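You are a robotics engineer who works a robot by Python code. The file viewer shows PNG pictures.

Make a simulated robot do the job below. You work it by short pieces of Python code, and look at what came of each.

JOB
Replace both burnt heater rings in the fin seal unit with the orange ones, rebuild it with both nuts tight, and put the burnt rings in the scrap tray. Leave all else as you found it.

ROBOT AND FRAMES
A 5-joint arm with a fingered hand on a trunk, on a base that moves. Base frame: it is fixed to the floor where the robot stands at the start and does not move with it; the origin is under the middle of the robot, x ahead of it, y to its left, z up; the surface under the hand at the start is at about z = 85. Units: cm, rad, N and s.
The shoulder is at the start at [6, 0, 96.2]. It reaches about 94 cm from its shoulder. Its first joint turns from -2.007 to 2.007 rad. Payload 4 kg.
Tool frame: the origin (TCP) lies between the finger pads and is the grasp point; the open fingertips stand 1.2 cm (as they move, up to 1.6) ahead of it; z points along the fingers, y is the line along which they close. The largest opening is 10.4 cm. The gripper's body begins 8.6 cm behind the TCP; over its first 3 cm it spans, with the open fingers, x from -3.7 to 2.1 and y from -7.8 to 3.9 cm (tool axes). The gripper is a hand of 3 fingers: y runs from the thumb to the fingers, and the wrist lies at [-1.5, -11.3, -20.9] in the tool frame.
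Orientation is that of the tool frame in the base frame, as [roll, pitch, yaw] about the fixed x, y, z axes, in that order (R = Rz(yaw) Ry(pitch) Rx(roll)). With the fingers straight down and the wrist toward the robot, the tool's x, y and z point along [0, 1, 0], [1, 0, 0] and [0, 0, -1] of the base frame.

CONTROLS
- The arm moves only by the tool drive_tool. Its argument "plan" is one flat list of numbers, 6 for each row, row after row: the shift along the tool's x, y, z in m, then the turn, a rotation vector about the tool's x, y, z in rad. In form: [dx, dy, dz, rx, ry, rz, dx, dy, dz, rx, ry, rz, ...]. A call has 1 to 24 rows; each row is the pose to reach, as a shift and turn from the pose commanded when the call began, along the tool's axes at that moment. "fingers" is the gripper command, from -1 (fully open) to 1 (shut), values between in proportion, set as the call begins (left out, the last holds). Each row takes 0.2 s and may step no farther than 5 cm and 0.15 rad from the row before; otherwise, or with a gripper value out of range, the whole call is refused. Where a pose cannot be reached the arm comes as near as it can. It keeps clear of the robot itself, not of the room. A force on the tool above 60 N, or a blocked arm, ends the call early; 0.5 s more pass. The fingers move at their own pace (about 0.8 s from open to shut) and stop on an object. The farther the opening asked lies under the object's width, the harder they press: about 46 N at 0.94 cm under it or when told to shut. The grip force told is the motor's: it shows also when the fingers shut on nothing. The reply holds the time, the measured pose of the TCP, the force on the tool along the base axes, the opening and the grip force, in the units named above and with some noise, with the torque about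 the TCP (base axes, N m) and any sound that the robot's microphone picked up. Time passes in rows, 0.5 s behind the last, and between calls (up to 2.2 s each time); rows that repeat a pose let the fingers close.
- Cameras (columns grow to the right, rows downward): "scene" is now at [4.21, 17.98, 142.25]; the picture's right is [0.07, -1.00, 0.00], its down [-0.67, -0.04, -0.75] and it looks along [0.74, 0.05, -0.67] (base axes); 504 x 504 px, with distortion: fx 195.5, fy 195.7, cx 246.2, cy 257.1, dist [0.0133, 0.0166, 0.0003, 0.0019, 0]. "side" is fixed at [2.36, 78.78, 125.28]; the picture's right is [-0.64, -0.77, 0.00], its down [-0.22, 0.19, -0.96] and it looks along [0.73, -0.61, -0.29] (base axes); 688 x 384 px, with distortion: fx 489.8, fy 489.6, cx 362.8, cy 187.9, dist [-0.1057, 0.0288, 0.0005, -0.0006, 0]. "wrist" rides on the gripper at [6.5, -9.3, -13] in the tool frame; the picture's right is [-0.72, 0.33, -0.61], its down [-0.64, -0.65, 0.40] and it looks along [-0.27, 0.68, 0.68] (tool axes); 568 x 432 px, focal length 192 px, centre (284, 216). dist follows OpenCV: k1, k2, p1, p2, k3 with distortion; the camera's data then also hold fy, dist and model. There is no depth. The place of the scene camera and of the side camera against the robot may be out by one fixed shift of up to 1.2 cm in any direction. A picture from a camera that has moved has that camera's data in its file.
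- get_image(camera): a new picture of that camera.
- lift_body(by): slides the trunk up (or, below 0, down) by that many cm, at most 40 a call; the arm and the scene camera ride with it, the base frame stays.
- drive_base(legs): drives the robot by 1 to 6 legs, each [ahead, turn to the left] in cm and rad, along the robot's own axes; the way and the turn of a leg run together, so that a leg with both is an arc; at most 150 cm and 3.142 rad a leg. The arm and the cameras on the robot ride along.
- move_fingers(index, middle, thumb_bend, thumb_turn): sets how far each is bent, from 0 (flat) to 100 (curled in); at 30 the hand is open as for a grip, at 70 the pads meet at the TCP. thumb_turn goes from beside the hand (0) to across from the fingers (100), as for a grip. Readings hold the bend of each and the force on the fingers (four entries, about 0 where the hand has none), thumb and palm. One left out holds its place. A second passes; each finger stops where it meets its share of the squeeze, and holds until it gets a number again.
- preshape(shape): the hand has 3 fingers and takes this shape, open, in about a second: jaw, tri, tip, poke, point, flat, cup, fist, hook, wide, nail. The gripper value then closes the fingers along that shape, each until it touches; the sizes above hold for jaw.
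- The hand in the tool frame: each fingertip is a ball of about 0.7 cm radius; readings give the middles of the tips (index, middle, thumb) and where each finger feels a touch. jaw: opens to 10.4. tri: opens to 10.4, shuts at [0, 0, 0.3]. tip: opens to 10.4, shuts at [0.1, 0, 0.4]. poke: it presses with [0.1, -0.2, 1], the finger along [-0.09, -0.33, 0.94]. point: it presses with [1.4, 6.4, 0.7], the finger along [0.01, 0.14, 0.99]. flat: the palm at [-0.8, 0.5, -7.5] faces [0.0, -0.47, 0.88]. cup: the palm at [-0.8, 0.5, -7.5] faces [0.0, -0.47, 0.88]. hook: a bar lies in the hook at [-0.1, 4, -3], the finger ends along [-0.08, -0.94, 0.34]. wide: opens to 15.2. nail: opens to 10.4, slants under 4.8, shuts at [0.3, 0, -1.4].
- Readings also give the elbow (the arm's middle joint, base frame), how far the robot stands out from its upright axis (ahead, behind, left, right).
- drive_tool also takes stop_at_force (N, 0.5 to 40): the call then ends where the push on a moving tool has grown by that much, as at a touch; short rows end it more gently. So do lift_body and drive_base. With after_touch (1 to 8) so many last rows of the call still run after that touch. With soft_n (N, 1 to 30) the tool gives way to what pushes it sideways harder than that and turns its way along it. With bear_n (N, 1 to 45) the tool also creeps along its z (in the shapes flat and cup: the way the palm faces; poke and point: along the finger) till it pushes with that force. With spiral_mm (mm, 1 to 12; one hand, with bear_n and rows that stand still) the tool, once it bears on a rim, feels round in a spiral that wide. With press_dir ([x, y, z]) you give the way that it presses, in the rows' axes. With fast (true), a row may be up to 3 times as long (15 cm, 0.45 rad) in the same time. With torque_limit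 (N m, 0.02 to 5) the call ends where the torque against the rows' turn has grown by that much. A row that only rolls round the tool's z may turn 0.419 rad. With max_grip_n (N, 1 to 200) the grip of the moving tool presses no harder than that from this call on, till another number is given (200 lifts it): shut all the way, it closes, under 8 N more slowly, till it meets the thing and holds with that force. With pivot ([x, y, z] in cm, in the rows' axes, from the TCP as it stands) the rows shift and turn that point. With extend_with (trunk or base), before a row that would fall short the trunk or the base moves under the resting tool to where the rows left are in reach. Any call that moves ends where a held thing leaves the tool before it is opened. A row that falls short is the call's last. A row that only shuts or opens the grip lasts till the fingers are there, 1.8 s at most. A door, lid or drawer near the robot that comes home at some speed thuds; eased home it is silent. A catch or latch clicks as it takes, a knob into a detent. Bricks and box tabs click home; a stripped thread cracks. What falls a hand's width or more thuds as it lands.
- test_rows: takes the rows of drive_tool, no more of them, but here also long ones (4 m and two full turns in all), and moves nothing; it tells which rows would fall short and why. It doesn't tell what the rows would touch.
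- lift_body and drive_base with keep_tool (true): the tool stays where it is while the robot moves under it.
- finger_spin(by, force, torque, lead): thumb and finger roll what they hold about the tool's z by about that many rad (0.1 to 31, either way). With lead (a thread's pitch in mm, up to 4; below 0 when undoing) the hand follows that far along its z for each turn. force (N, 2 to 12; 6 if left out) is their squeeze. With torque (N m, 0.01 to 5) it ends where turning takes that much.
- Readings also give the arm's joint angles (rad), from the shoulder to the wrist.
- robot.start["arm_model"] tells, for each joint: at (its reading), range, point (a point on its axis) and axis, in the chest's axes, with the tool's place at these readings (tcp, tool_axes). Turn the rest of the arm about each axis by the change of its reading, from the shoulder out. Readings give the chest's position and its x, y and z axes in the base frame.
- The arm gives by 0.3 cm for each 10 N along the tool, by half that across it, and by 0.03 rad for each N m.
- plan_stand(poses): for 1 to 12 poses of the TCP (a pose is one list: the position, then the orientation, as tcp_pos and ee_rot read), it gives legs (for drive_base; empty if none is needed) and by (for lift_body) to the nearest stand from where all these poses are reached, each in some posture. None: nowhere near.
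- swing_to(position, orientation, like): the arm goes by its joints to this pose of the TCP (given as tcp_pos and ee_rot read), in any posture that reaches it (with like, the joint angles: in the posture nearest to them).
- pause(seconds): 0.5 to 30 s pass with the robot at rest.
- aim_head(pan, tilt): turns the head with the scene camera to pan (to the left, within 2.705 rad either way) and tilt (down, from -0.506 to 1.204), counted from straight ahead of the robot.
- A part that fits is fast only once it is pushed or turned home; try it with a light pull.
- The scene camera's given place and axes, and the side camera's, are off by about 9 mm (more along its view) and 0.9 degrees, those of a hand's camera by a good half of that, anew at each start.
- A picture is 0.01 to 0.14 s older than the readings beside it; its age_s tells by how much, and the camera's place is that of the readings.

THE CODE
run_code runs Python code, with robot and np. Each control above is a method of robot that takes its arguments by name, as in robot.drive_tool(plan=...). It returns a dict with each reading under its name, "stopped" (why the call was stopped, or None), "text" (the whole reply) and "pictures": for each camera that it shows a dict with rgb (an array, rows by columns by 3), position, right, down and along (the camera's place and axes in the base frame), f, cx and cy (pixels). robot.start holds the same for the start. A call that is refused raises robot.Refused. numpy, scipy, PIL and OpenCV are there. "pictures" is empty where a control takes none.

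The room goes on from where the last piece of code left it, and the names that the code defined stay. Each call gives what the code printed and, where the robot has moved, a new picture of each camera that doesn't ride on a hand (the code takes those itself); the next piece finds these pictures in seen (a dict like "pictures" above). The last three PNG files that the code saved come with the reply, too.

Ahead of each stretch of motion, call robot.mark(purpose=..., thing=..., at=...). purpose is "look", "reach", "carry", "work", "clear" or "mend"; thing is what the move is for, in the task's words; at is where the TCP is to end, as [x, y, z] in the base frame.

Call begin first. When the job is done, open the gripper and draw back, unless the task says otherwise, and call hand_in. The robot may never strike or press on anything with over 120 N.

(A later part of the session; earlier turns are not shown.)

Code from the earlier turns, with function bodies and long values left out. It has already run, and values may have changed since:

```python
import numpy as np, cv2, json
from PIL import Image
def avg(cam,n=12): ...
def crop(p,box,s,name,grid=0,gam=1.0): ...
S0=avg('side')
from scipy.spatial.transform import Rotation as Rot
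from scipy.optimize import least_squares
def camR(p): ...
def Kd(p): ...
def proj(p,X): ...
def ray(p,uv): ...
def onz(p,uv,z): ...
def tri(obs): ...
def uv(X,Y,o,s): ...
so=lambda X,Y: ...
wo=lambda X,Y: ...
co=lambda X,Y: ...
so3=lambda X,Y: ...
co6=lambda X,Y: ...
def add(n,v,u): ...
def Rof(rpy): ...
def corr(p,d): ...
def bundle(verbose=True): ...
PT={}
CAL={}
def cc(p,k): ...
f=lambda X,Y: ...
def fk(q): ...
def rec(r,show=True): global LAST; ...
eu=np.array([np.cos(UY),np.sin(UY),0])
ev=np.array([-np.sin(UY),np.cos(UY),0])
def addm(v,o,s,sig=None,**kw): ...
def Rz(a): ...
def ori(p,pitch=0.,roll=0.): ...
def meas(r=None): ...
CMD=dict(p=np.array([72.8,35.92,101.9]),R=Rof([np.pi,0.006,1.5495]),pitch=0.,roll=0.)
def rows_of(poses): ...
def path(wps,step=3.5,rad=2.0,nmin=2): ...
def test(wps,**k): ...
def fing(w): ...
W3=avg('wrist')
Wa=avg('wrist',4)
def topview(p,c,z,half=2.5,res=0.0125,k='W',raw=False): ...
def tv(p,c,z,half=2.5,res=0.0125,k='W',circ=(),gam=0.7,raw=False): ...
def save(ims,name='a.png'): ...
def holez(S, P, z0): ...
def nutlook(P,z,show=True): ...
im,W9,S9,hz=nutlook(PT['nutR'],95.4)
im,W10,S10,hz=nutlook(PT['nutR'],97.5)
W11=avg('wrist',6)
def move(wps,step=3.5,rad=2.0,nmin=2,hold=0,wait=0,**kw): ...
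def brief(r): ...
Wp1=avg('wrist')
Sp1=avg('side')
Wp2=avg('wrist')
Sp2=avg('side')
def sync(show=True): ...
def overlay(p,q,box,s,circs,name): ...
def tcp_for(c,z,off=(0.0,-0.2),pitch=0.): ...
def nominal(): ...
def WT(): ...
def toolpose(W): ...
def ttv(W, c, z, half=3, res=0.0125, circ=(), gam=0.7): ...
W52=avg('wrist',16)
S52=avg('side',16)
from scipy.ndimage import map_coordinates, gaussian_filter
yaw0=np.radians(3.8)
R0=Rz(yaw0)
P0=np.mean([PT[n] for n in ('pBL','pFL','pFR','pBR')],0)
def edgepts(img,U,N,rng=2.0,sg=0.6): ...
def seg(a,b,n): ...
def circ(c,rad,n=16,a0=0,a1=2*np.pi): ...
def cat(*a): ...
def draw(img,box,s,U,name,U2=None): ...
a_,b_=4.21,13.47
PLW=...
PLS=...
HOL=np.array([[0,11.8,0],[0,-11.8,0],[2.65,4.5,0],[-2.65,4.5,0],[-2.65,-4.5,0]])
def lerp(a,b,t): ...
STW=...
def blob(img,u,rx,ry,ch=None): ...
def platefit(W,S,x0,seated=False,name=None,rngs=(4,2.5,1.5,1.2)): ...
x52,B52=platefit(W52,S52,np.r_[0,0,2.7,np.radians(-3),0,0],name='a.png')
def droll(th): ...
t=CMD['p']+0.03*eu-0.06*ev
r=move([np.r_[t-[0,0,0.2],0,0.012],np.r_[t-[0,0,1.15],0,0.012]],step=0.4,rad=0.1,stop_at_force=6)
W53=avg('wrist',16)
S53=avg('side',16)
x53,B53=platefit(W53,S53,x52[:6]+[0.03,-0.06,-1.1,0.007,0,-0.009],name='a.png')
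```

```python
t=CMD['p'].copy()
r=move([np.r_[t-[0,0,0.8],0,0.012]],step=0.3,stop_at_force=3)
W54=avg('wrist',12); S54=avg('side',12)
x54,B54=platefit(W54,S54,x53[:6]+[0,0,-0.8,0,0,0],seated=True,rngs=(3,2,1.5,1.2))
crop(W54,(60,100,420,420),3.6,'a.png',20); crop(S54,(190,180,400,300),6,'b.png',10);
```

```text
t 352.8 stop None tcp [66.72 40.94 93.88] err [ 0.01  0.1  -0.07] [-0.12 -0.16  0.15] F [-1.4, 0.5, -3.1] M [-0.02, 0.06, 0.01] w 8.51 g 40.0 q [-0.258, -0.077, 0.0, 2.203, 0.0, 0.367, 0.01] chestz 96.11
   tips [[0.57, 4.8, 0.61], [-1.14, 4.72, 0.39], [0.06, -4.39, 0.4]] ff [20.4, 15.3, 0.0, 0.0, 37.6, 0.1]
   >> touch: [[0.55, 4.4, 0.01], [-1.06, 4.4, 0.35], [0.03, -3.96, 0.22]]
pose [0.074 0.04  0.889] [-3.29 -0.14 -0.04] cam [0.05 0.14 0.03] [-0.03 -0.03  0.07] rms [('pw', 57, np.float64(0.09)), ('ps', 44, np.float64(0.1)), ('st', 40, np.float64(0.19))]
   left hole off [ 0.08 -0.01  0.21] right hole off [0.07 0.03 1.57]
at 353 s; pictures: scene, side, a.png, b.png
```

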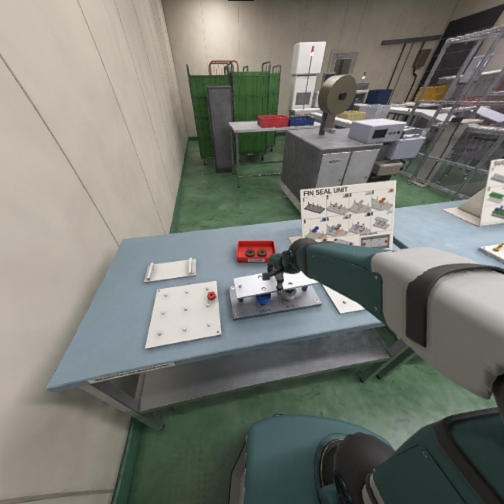

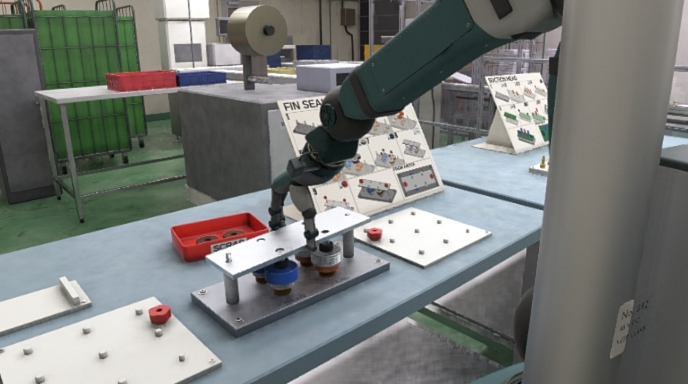

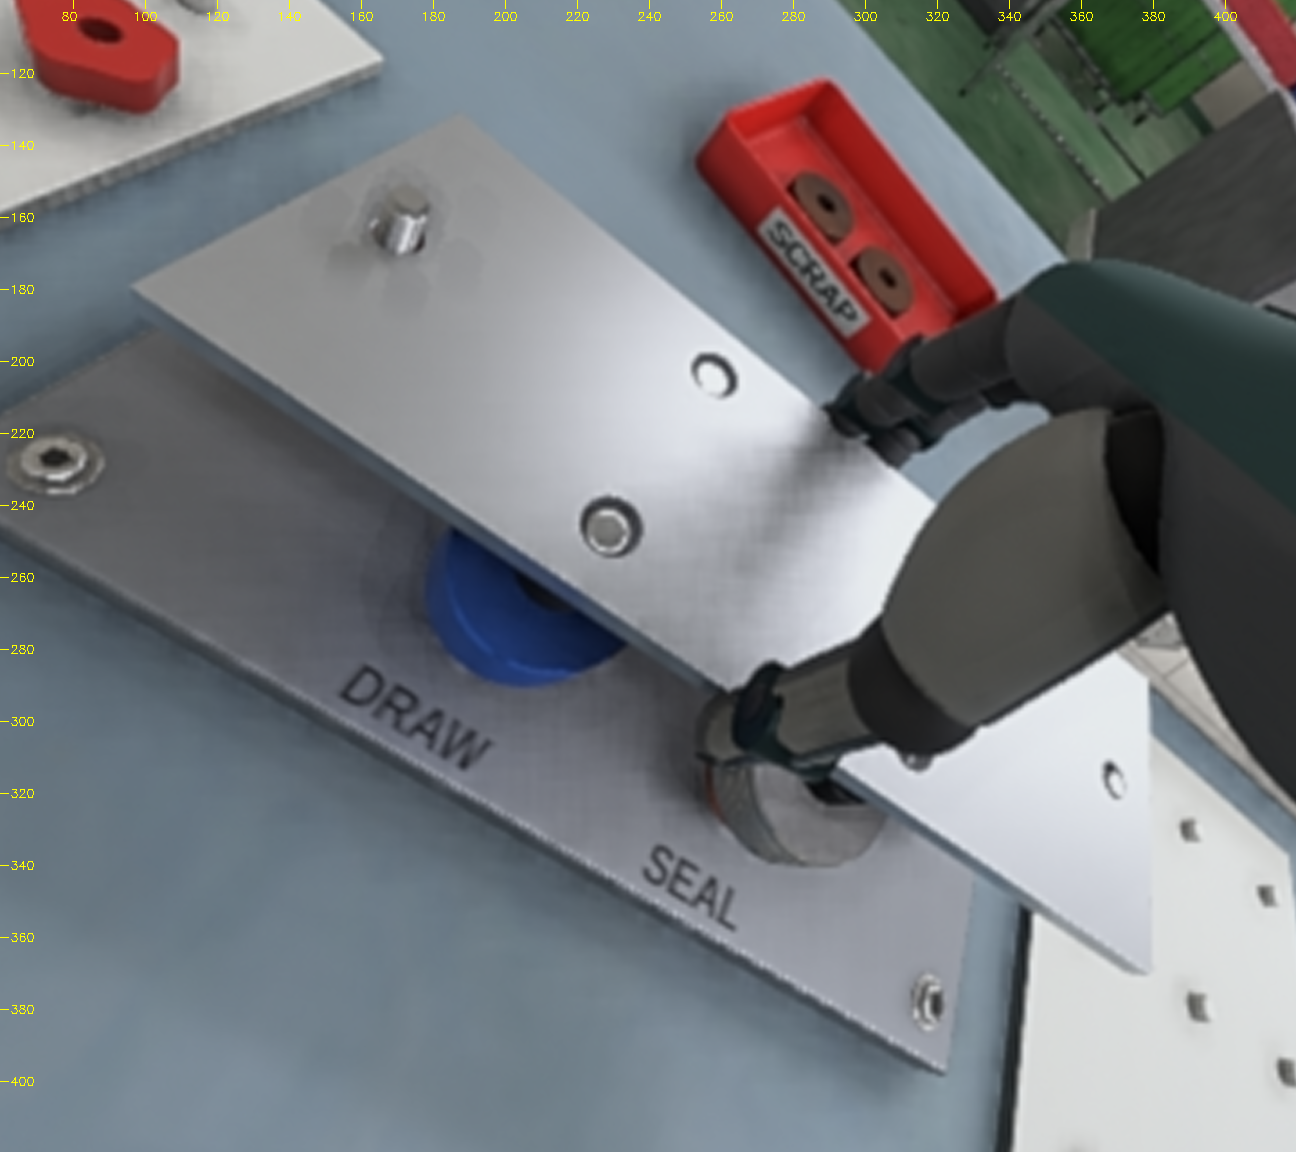

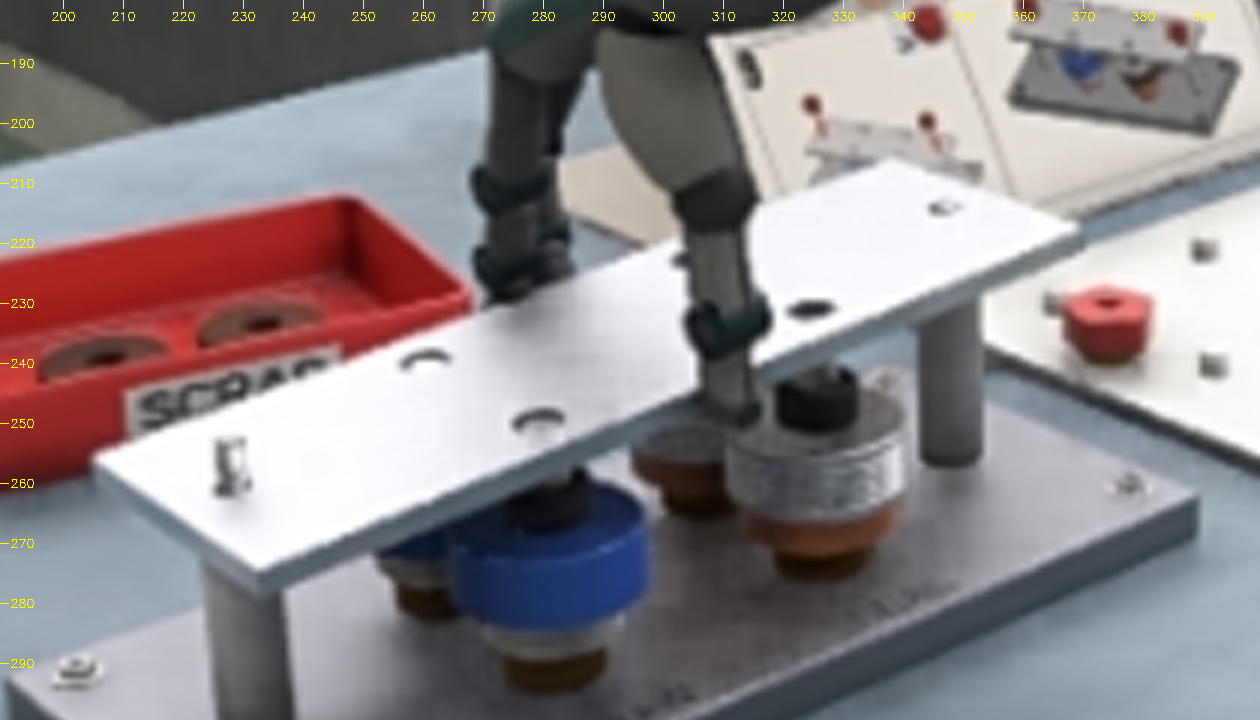

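```python
t=CMD['p'].copy()
r=move([np.r_[t-[0.03,0,1.05],0,0.012]],step=0.3,stop_at_force=15)
W55=avg('wrist',12); S55=avg('side',12)
x55,B55=platefit(W55,S55,np.zeros(6),seated=True,rngs=(3,2,1.5,1.2))
crop(W55,(60,100,420,420),3.6,'a.png',20); crop(S55,(190,180,400,300),6,'b.png',10);
```

```text
t 354.0 stop None tcp [66.64 41.   92.96] err [-0.04  0.16  0.06] [-0.12 -0.16  0.14] F [-0.5, 0.5, -2.3] M [0.05, -0.01, 0.06] w 8.35 g 39.7 q [-0.26, -0.066, 0.0, 2.22, 0.0, 0.339, 0.01] chestz 96.12
   tips [[0.53, 4.91, 0.56], [-1.14, 4.72, 0.39], [0.06, -4.39, 0.4]] ff [21.1, 15.7, 0.1, 0.0, 36.8, 0.1]
   >> touch: [[0.52, 4.4, -0.04], [-1.16, 4.44, 0.4], [-0.03, -3.98, 0.19]]
pose [0.014 0.035 0.013] [-0.07 -0.01 -0.48] cam [ 0.01 -0.01  0.01] [-0.08  0.02 -0.04] rms [('pw', 57, np.float64(0.09)), ('ps', 44, np.float64(0.1)), ('st', 40, np.float64(0.2))]
   left hole off [ 0.11  0.03 -0.  ] right hole off [-0.09  0.03  0.03]
at 354 s; pictures: scene, side, a.png, b.png
```

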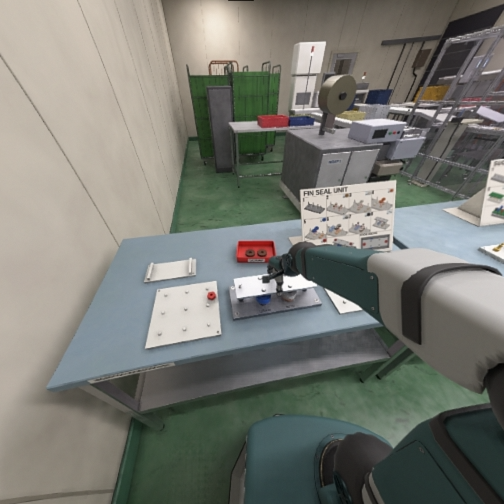

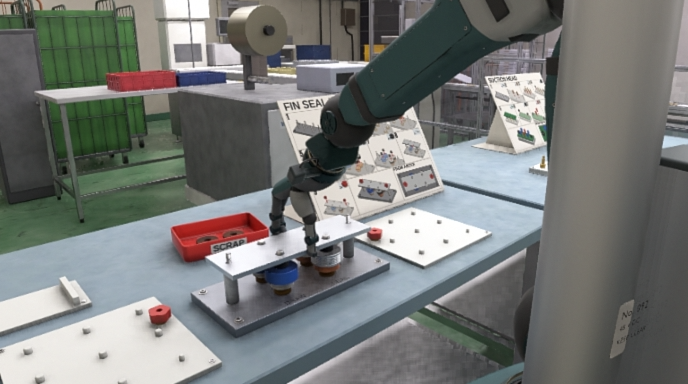

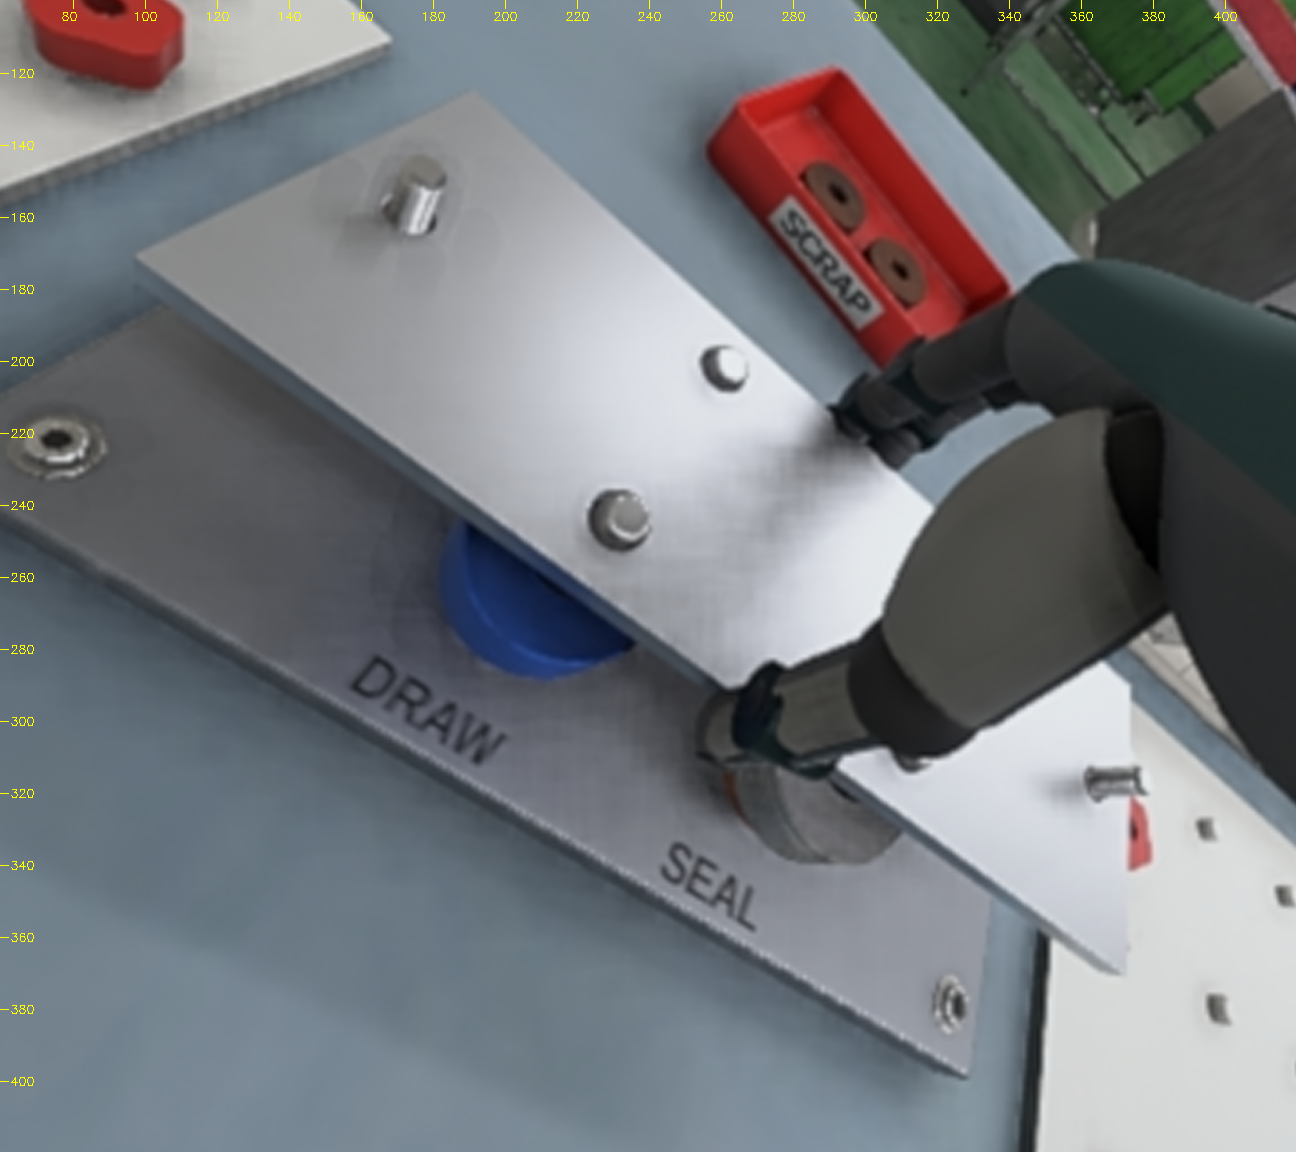

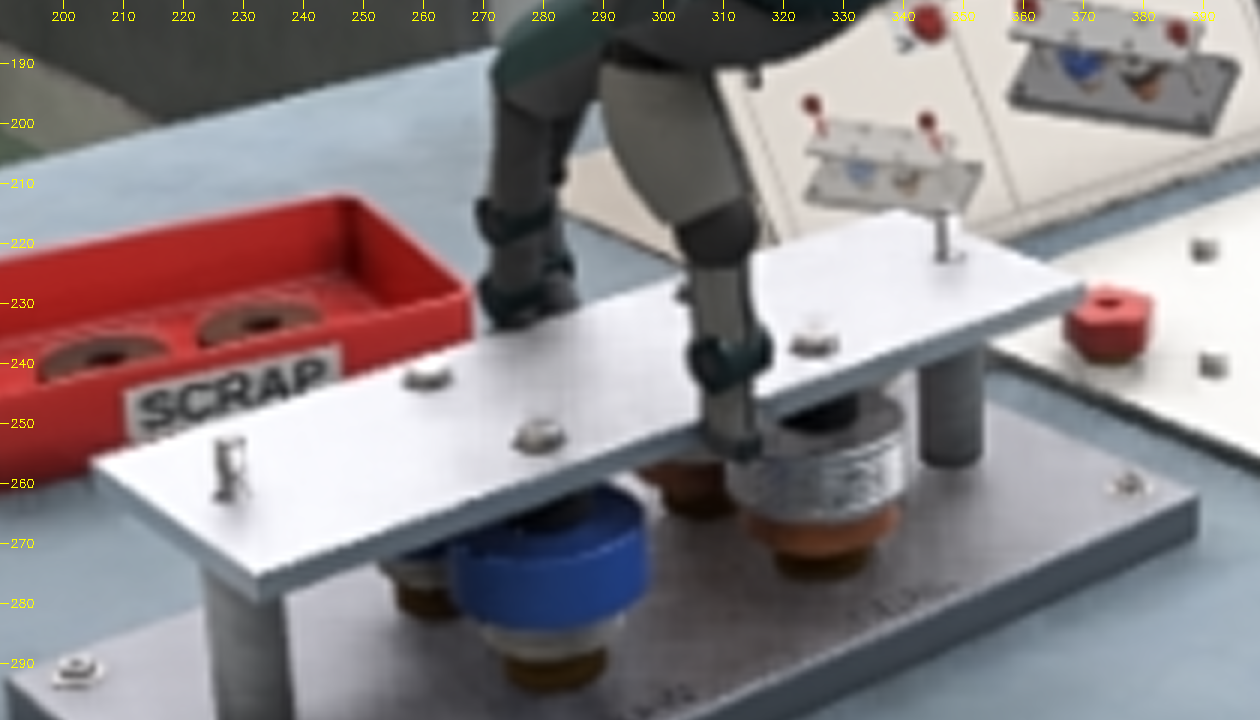

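```python
t=CMD['p'].copy(); gN=np.array([71.72,19.12,87.35])
robot.mark(purpose='reach',thing='right nut',at=gN.tolist())
r=move([[t[0],t[1],98.3],[gN[0],gN[1]+2,98.3],[gN[0],gN[1],92]],step=3.5,rad=3,wait=2,fingers=-0.95)
r=rec(robot.preshape(shape='tip'),False)
r=move([gN],step=2.0,fingers=fing(4.1),hold=1)
W56=avg('wrist'); S56=avg('side'); r56=r
a=crop(W11,(220,200,330,310),6,'a.png',10);b=crop(W56,(220,200,330,310),6,'a.png',10); save([a,b],'a.png'); crop(S56,(190,180,420,300),6,'b.png',10);
```

```text
t 361.7 stop None tcp [71.72 19.16 91.9 ] err [ 0.    0.04 -0.1 ] [-0.1   0.07  0.02] F [0.5, -0.2, -0.1] M [0.03, -0.02, 0.03] w 9.5 g 0.1 q [0.175, 0.157, 0.0, 1.993, 0.0, 0.346, -0.003] chestz 96.11
   tips [[0.64, 5.75, 0.25], [-1.08, 5.83, 0.36], [0.0, -5.88, 0.2]] ff [0.1, 0.0, 0.1, 0.1, 0.0, 0.0]
t 364.0 stop None tcp [71.64 19.06 87.17] err [-0.08 -0.06 -0.18] [-0.2   0.11  0.02] F [-0.5, -0.7, 0.5] M [0.0, -0.01, 0.0] w 4.11 g 0.0 q [0.176, 0.232, 0.0, 2.049, 0.0, 0.215, -0.003] chestz 96.11
   tips [[0.03, 2.68, 0.38], [-0.94, -0.38, -4.72], [-0.09, -2.84, 0.23]] ff [0.0, 0.1, 0.1, 0.1, 0.0, 0.1]
at 364 s; pictures: scene, side, a.png, b.png
```

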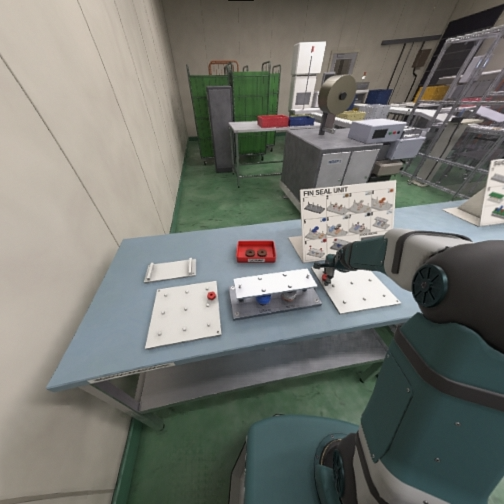

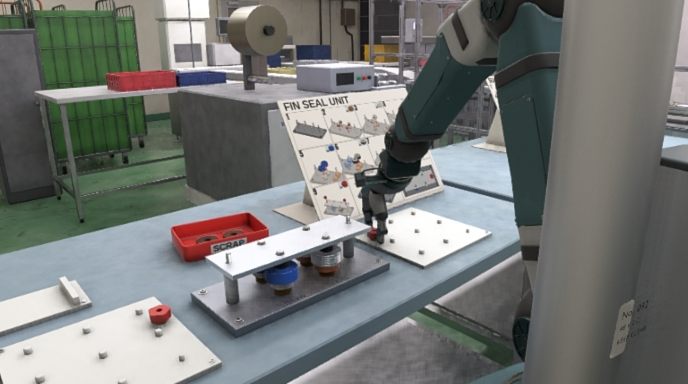

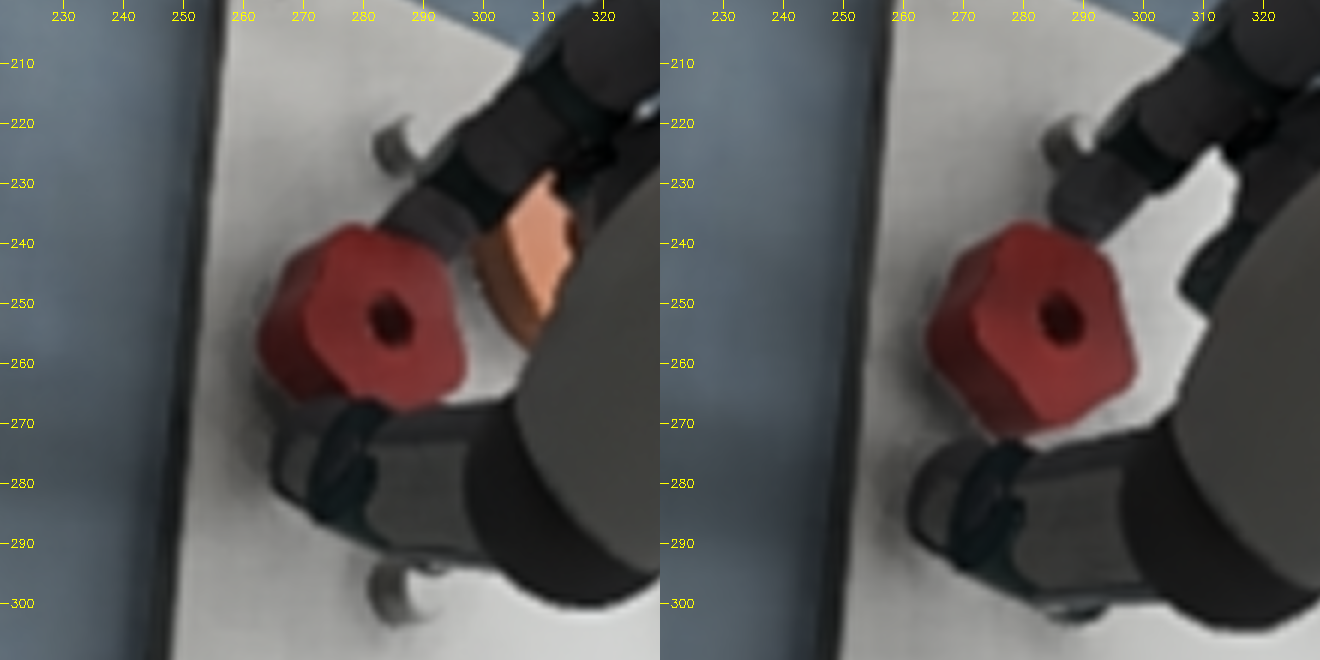

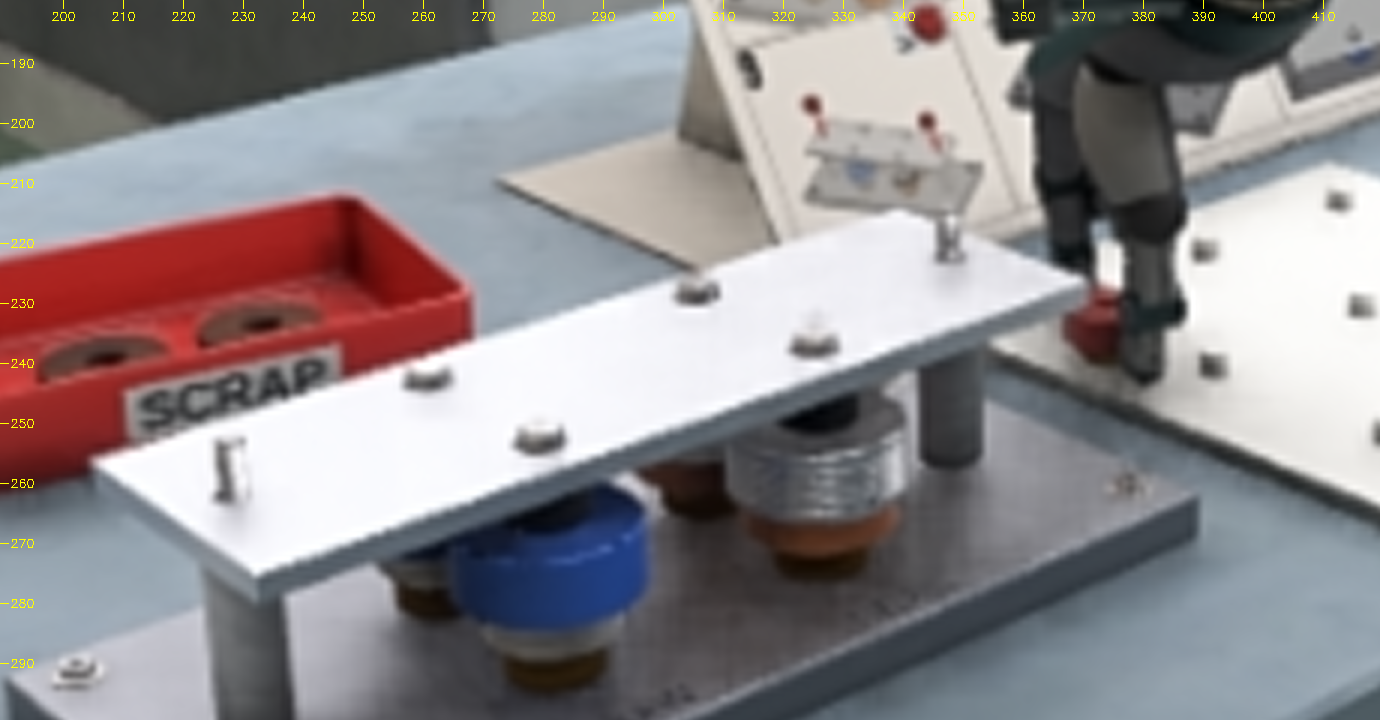

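```python
r=move([gN],nmin=1,step=5,fingers=1,max_grip_n=10)
sR=(PT['nutR']+PT['studR'])/2; sL=(PT['nutL']+PT['studL'])/2; print(sR,sL)
hN=tcp_for(sR,96.9,(0.03,-0.15))
robot.mark(purpose='carry',thing='right nut',at=[float(hN[0]),float(hN[1]),95.0])
r=move([[gN[0],gN[1],97.6],[hN[0],hN[1],98.2],hN],step=2.8,rad=2.5,wait=1,hold=1)
W57=avg('wrist',16); S57=avg('side',16); r57=r
a=crop(W10,(230,215,320,300),7,'a.png',10);b=crop(W57,(230,215,320,300),7,'a.png',10); save([a,b],'a.png')
a=crop(S10,(325,185,370,235),14,'b.png',10);b=crop(S57,(325,185,370,235),14,'b.png',10); save([a,b],'b.png')
save([ttv(W57,(0.03,-0.15),-0.45,half=2.2,res=0.008,circ=(0.45,1.55)),ttv(W57,(0.03,-0.15),96.85-93.05,half=2.2,res=0.008,circ=(0.4,))],'c.png')
```

```text
t 365.7 stop None tcp [71.63 19.07 87.17] err [-0.09 -0.05 -0.18] [-0.2   0.11  0.02] F [0.0, -0.1, 0.1] M [0.0, -0.03, 0.04] w 2.58 g 10.2 q [0.176, 0.232, 0.0, 2.049, 0.0, 0.215, -0.003] chestz 96.11
   tips [[0.02, 1.84, 0.42], [-0.88, -0.34, -5.43], [0.0, -2.12, 0.4]] ff [8.4, 0.0, 0.0, 0.0, 8.4, 0.1]
   >> mean force: [-0.04, -0.26, 0.24]
   >> touch: [[0.05, 1.37, 0.52], -, [0.04, -1.55, 0.34]]
[67.67267948 29.1394007  94.60295837] [66.14051796 52.68430809 94.59516058]
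t 368.3 stop None tcp [67.82 29.13 96.8 ] err [ 0.01  0.05 -0.1 ] [-0.18 -0.    0.08] F [0.4, 0.1, -0.6] M [0.0, -0.01, 0.01] w 2.58 g 9.5 q [0.0, -0.073, 0.0, 2.11, 0.0, 0.457, 0.0] chestz 96.11
   tips [[0.02, 1.84, 0.42], [-0.92, -0.17, -5.83], [0.0, -2.12, 0.4]] ff [8.4, 0.0, 0.0, 0.0, 8.4, 0.0]
   >> touch: [[0.06, 1.43, 0.39], -, [-0.04, -1.61, 0.28]]
at 368 s; pictures: scene, side, a.png, b.png, c.png
```

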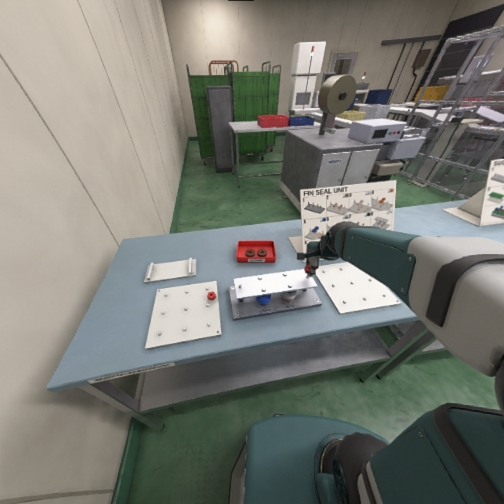

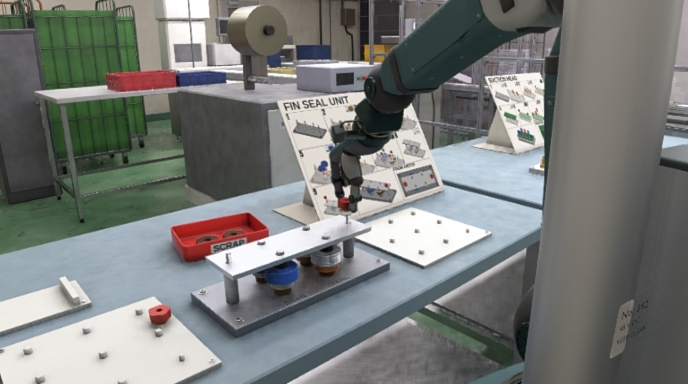

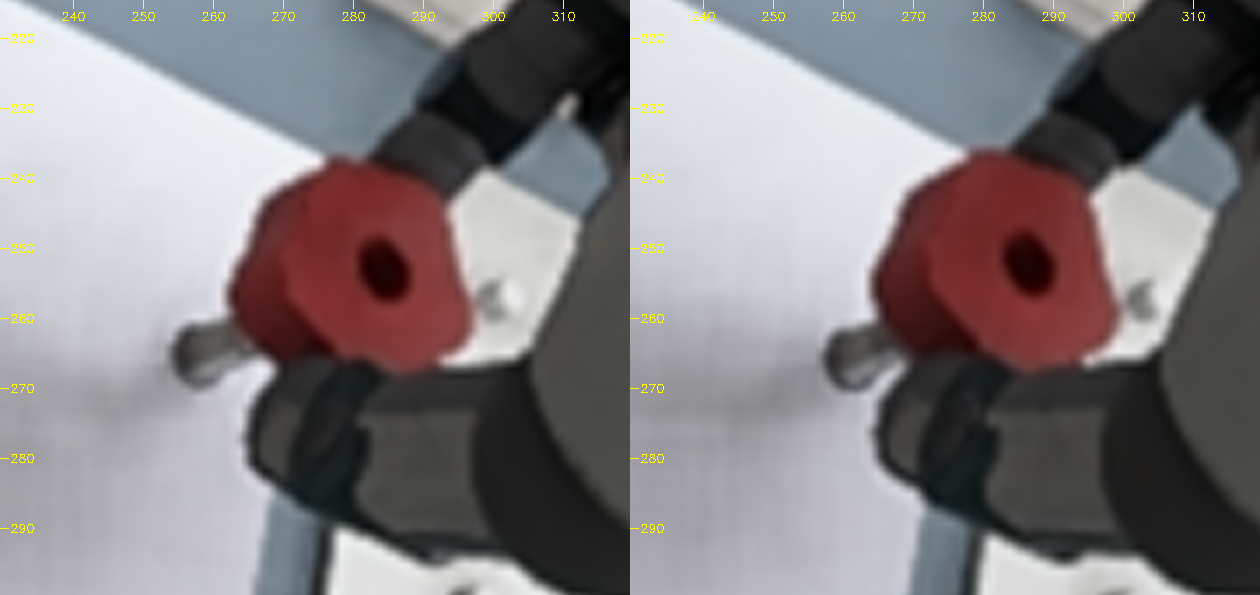

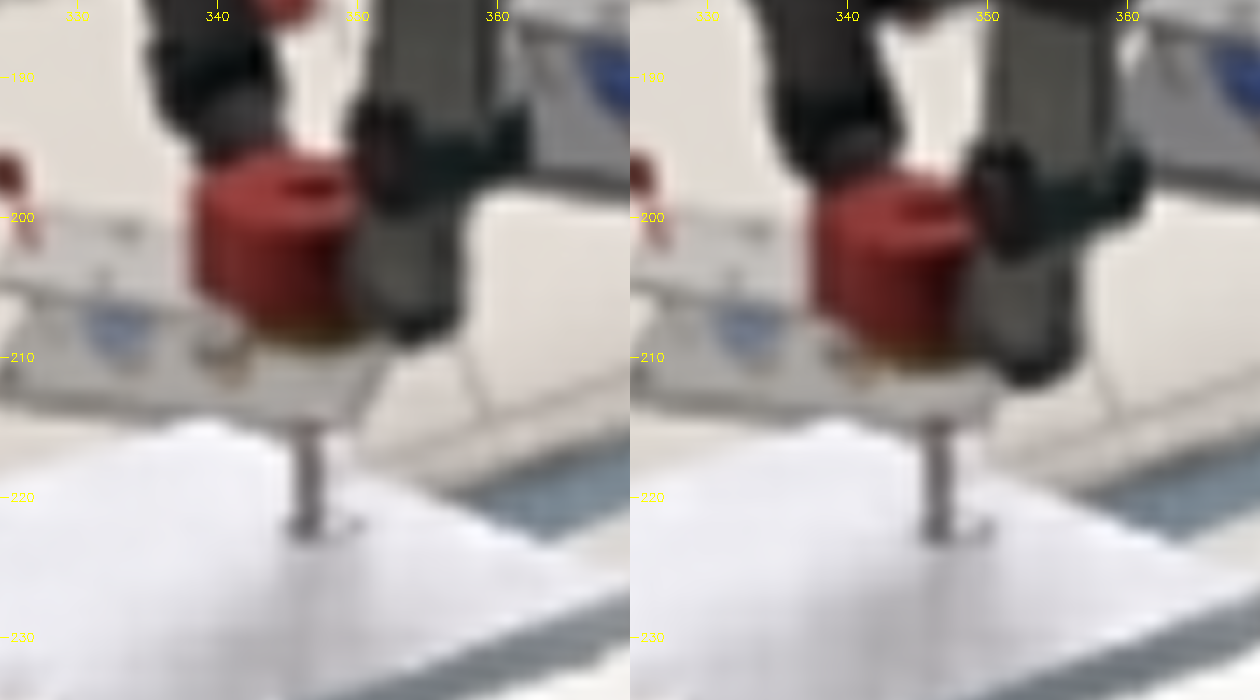

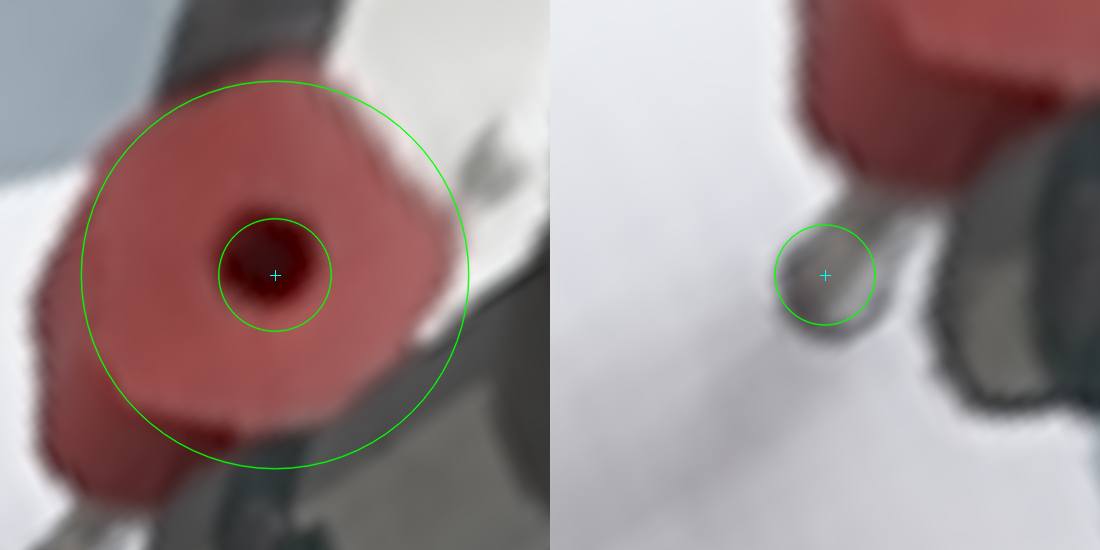

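```python
def nuthole(img,u,rx,ry):
    return blob(np.repeat(np.asarray(img)[...,:1],3,2),u,rx,ry)
def refine(W,items,rngs=(2,1.5)):
    X,T=items; x=np.zeros(6)
    for rng in rngs:
        F=lambda x,X:proj(corr(W,CAL['W']+x),X)
        U=F(x,X); t=F(x,X+0.01*T)-U; t/=np.linalg.norm(t,axis=1)[:,None]; N=np.c_[-t[:,1],t[:,0]]
        E,ok,dm=edgepts(W['rgb'],U,N,rng); ok&=(U[:,0]>4)&(U[:,0]<563)&(U[:,1]>4)&(U[:,1]<427)
        x=least_squares(lambda x:np.r_[((F(x,X[ok])-E[ok])*N[ok]).sum(1)/0.35,x/np.r_[[0.1]*3,[0.002]*3]],x,loss='cauchy',f_scale=1.0,x_scale='jac').x
    return corr(W,CAL['W']+x),x,F(x,X[ok]),E[ok]
STR=cat(seg(lerp('bFL','bFR',0.45),lerp('bFL','bFR',0.97),20),seg(lerp('bFR','bBR',0.03),lerp('bFR','bBR',0.2),6),seg(lerp('rFL','rBL',0.03),lerp('rFL','rBL',0.35),10),seg(lerp('rFL','rFR',0.05),lerp('rFL','rFR',0.9),14),
        seg(lerp('rFR','rBR',0.05),lerp('rFR','rBR',0.45),8),circ(PT['shLF'],0.45,10),circ(PT['shRF'],0.45,10),circ(PT['shRB'],0.45,10),circ(PT['shLB'],0.45,10))
def nuttri(W,S,zt,c,ST,us=None,name=None):
    q,x,U,E=refine(W,ST); Sq=cc(S,'S')
    uw=nuthole(W['rgb'],proj(q,[c[0],c[1],zt])[0],6.5,6.5)
    if us is None: us=nuthole(S['rgb'],proj(Sq,[c[0],c[1],zt])[0],3.3,1.8)
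    X,e=tri([(q,uw),(Sq,np.array(us))]); print(X.round(3),np.round(e,2).tolist(),uw.round(2),np.round(us,2),x[:3].round(2))
    if name: draw(W,(60,100,460,432),3,U,name,E)
    return X
XR0=nuttri(W3,S0,94.8,sR,STR); XR1=nuttri(Wa,S0,94.8,sR,STR)
X10=nuttri(W10,S10,97.5,sR,STR,us=(346.5,197.9))
X57=nuttri(W57,S57,97.2,sR,STR,us=(345.6,199.5),name='a.png')
```

```text
[67.902 28.964 94.765] [[-0.0, -0.0], [0.0, -0.0]] [267.78 261.63] [347.44 212.03] [ 0.11 -0.05 -0.03]
[67.805 29.077 94.812] [[0.2, 0.2], [-0.2, 0.0]] [286.25 252.51] [347.44 212.03] [ 0.02 -0.12  0.13]
[67.603 29.309 97.567] [[-0.3, -0.4], [0.2, -0.1]] [284.34 253.23] [346.5 197.9] [ 0.07  0.02 -0.06]
[67.949 29.275 97.172] [[-0.1, -0.2], [0.1, -0.0]] [286.51 252.36] [345.6 199.5] [ 0.16 -0.16 -0.  ]
at 368 s; pictures: a.png
```

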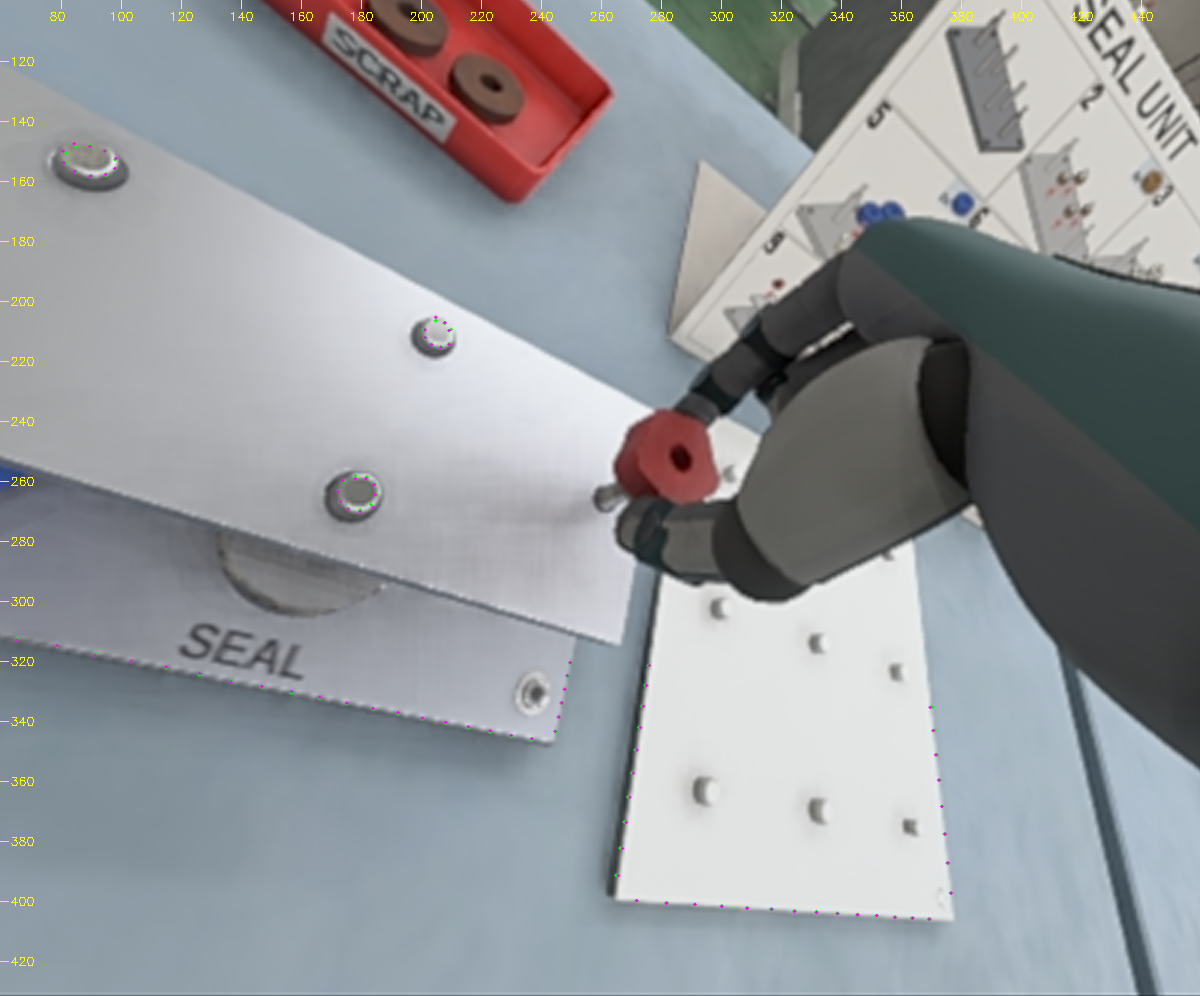

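```python
t=CMD['p']+[-0.24,-0.10,-0.6]
r=move([t],step=0.4,hold=1)
W58=avg('wrist',16); S58=avg('side',16)
X58=nuttri(W58,S58,96.6,sR,STR)
a=crop(W58,(230,215,320,300),7,'a.png',10); b=crop(S58,(325,190,370,235),595/45,'b.png',10); save([a,b[:595]],'a.png')
save([ttv(W58,(0.03,-0.15),-0.45,half=2.2,res=0.008,circ=(0.45,1.55)),ttv(W58,(0.03,-0.15),96.25-93.05,half=2.2,res=0.008,circ=(0.4,))],'c.png')
```

```text
t 369.2 stop None tcp [67.52 29.05 96.23] err [-0.05  0.07 -0.07] [-0.07 -0.08  0.19] F [0.4, 0.1, 0.7] M [0.02, 0.01, -0.01] w 2.58 g 9.8 q [0.002, -0.075, 0.0, 2.129, 0.0, 0.442, -0.003] chestz 96.11
   tips [[0.02, 1.84, 0.42], [-0.92, -0.17, -5.83], [0.0, -2.12, 0.4]] ff [8.4, 0.0, 0.1, 0.0, 8.5, 0.0]
   >> touch: [[0.0, 1.38, 0.37], -, [-0.05, -1.59, 0.29]]
[67.394 28.365 96.416] [[4.8, 6.5], [-4.0, 0.7]] [286.53 252.38] [355.79 202.5 ] [ 0.14 -0.09  0.1 ]
at 369 s; pictures: scene, side, b.png, a.png, c.png
```

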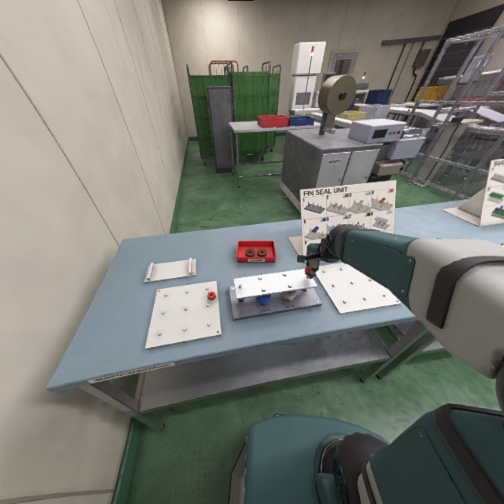

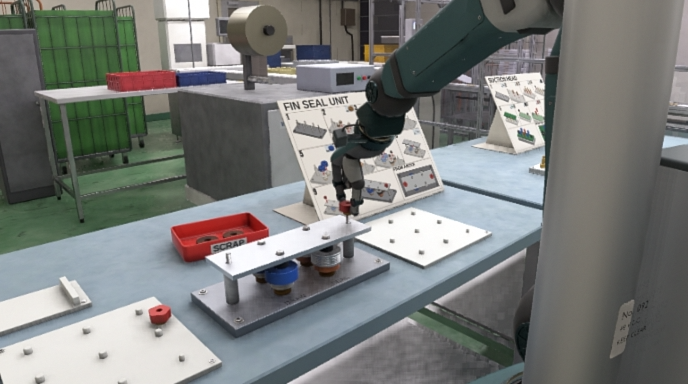

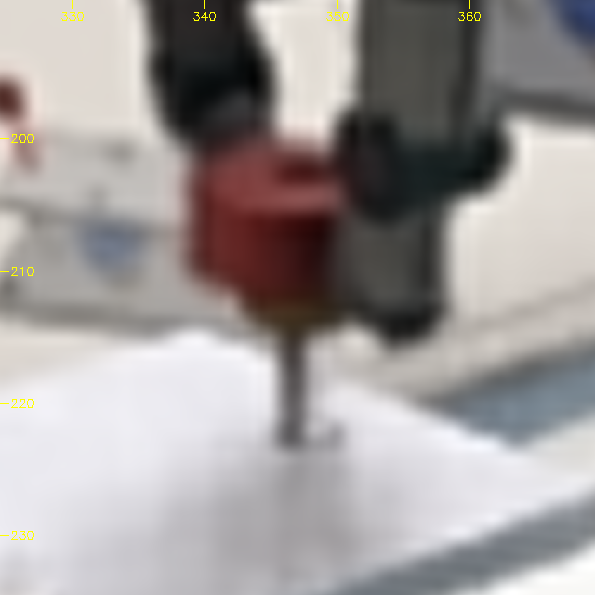

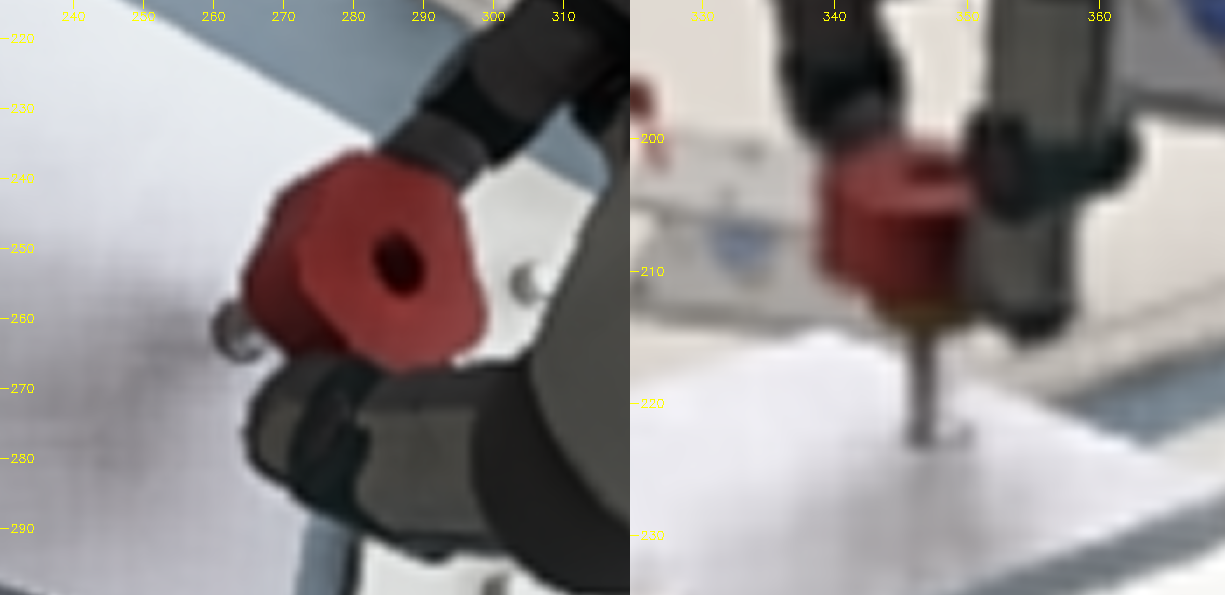

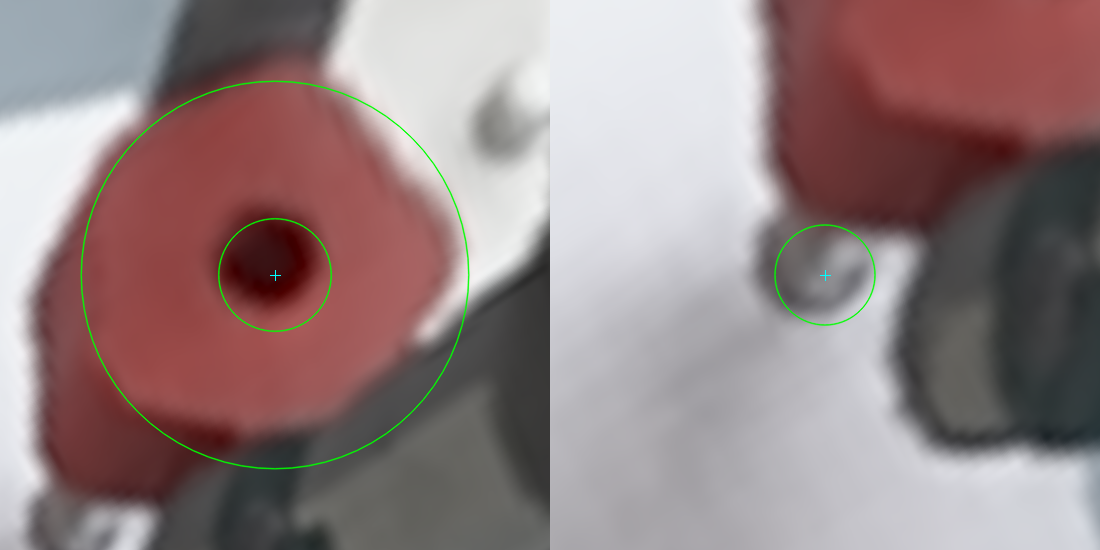

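```python
X58=nuttri(W58,S58,96.6,sR,STR,us=(347.2,202.6))
t=CMD['p'].copy()
r=move([t-[0,0,1.55]],step=0.3,stop_at_force=4)
W59=avg('wrist',12); S59=avg('side',12)
a=crop(W59,(230,215,320,300),7,'a.png',10); b=crop(S59,(325,190,370,235),595/45,'b.png',10); c=crop(S9,(325,190,370,235),595/45,'b.png',10); save([a,b[:595],c[:595]],'a.png')
```

```text
[67.576 29.215 96.68 ] [[-0.2, -0.2], [0.1, -0.0]] [286.53 252.38] [347.2 202.6] [ 0.14 -0.09  0.1 ]
t 371.3 stop stopped in row 7: the force on the tool changed by as much as was asked; the commanded pose now lies on the row's line, as far along as the tool got tcp [67.5  29.08 94.91] err [-0.07  0.1   0.16] [-0.08 -0.14  0.19] F [1.0, -0.2, 0.7] M [0.03, -0.03, 0.02] w 2.5 g 10.2 q [0.003, -0.058, 0.0, 2.152, 0.0, 0.4, -0.003] chestz 96.11
   tips [[-0.02, 1.88, 0.39], [-0.92, -0.17, -5.83], [-0.07, -1.96, 0.28]] ff [9.8, 0.0, 0.0, 0.1, 8.6, 0.0]
   >> touch: [[0.04, 1.38, 0.42], -, [0.03, -1.46, 0.33]]
   >> stopped in row 7: the force on the tool changed by as much as was asked; the commanded pose now lies on the row's line, as far along as the tool got
at 371 s; pictures: scene, side, b.png, a.png
```

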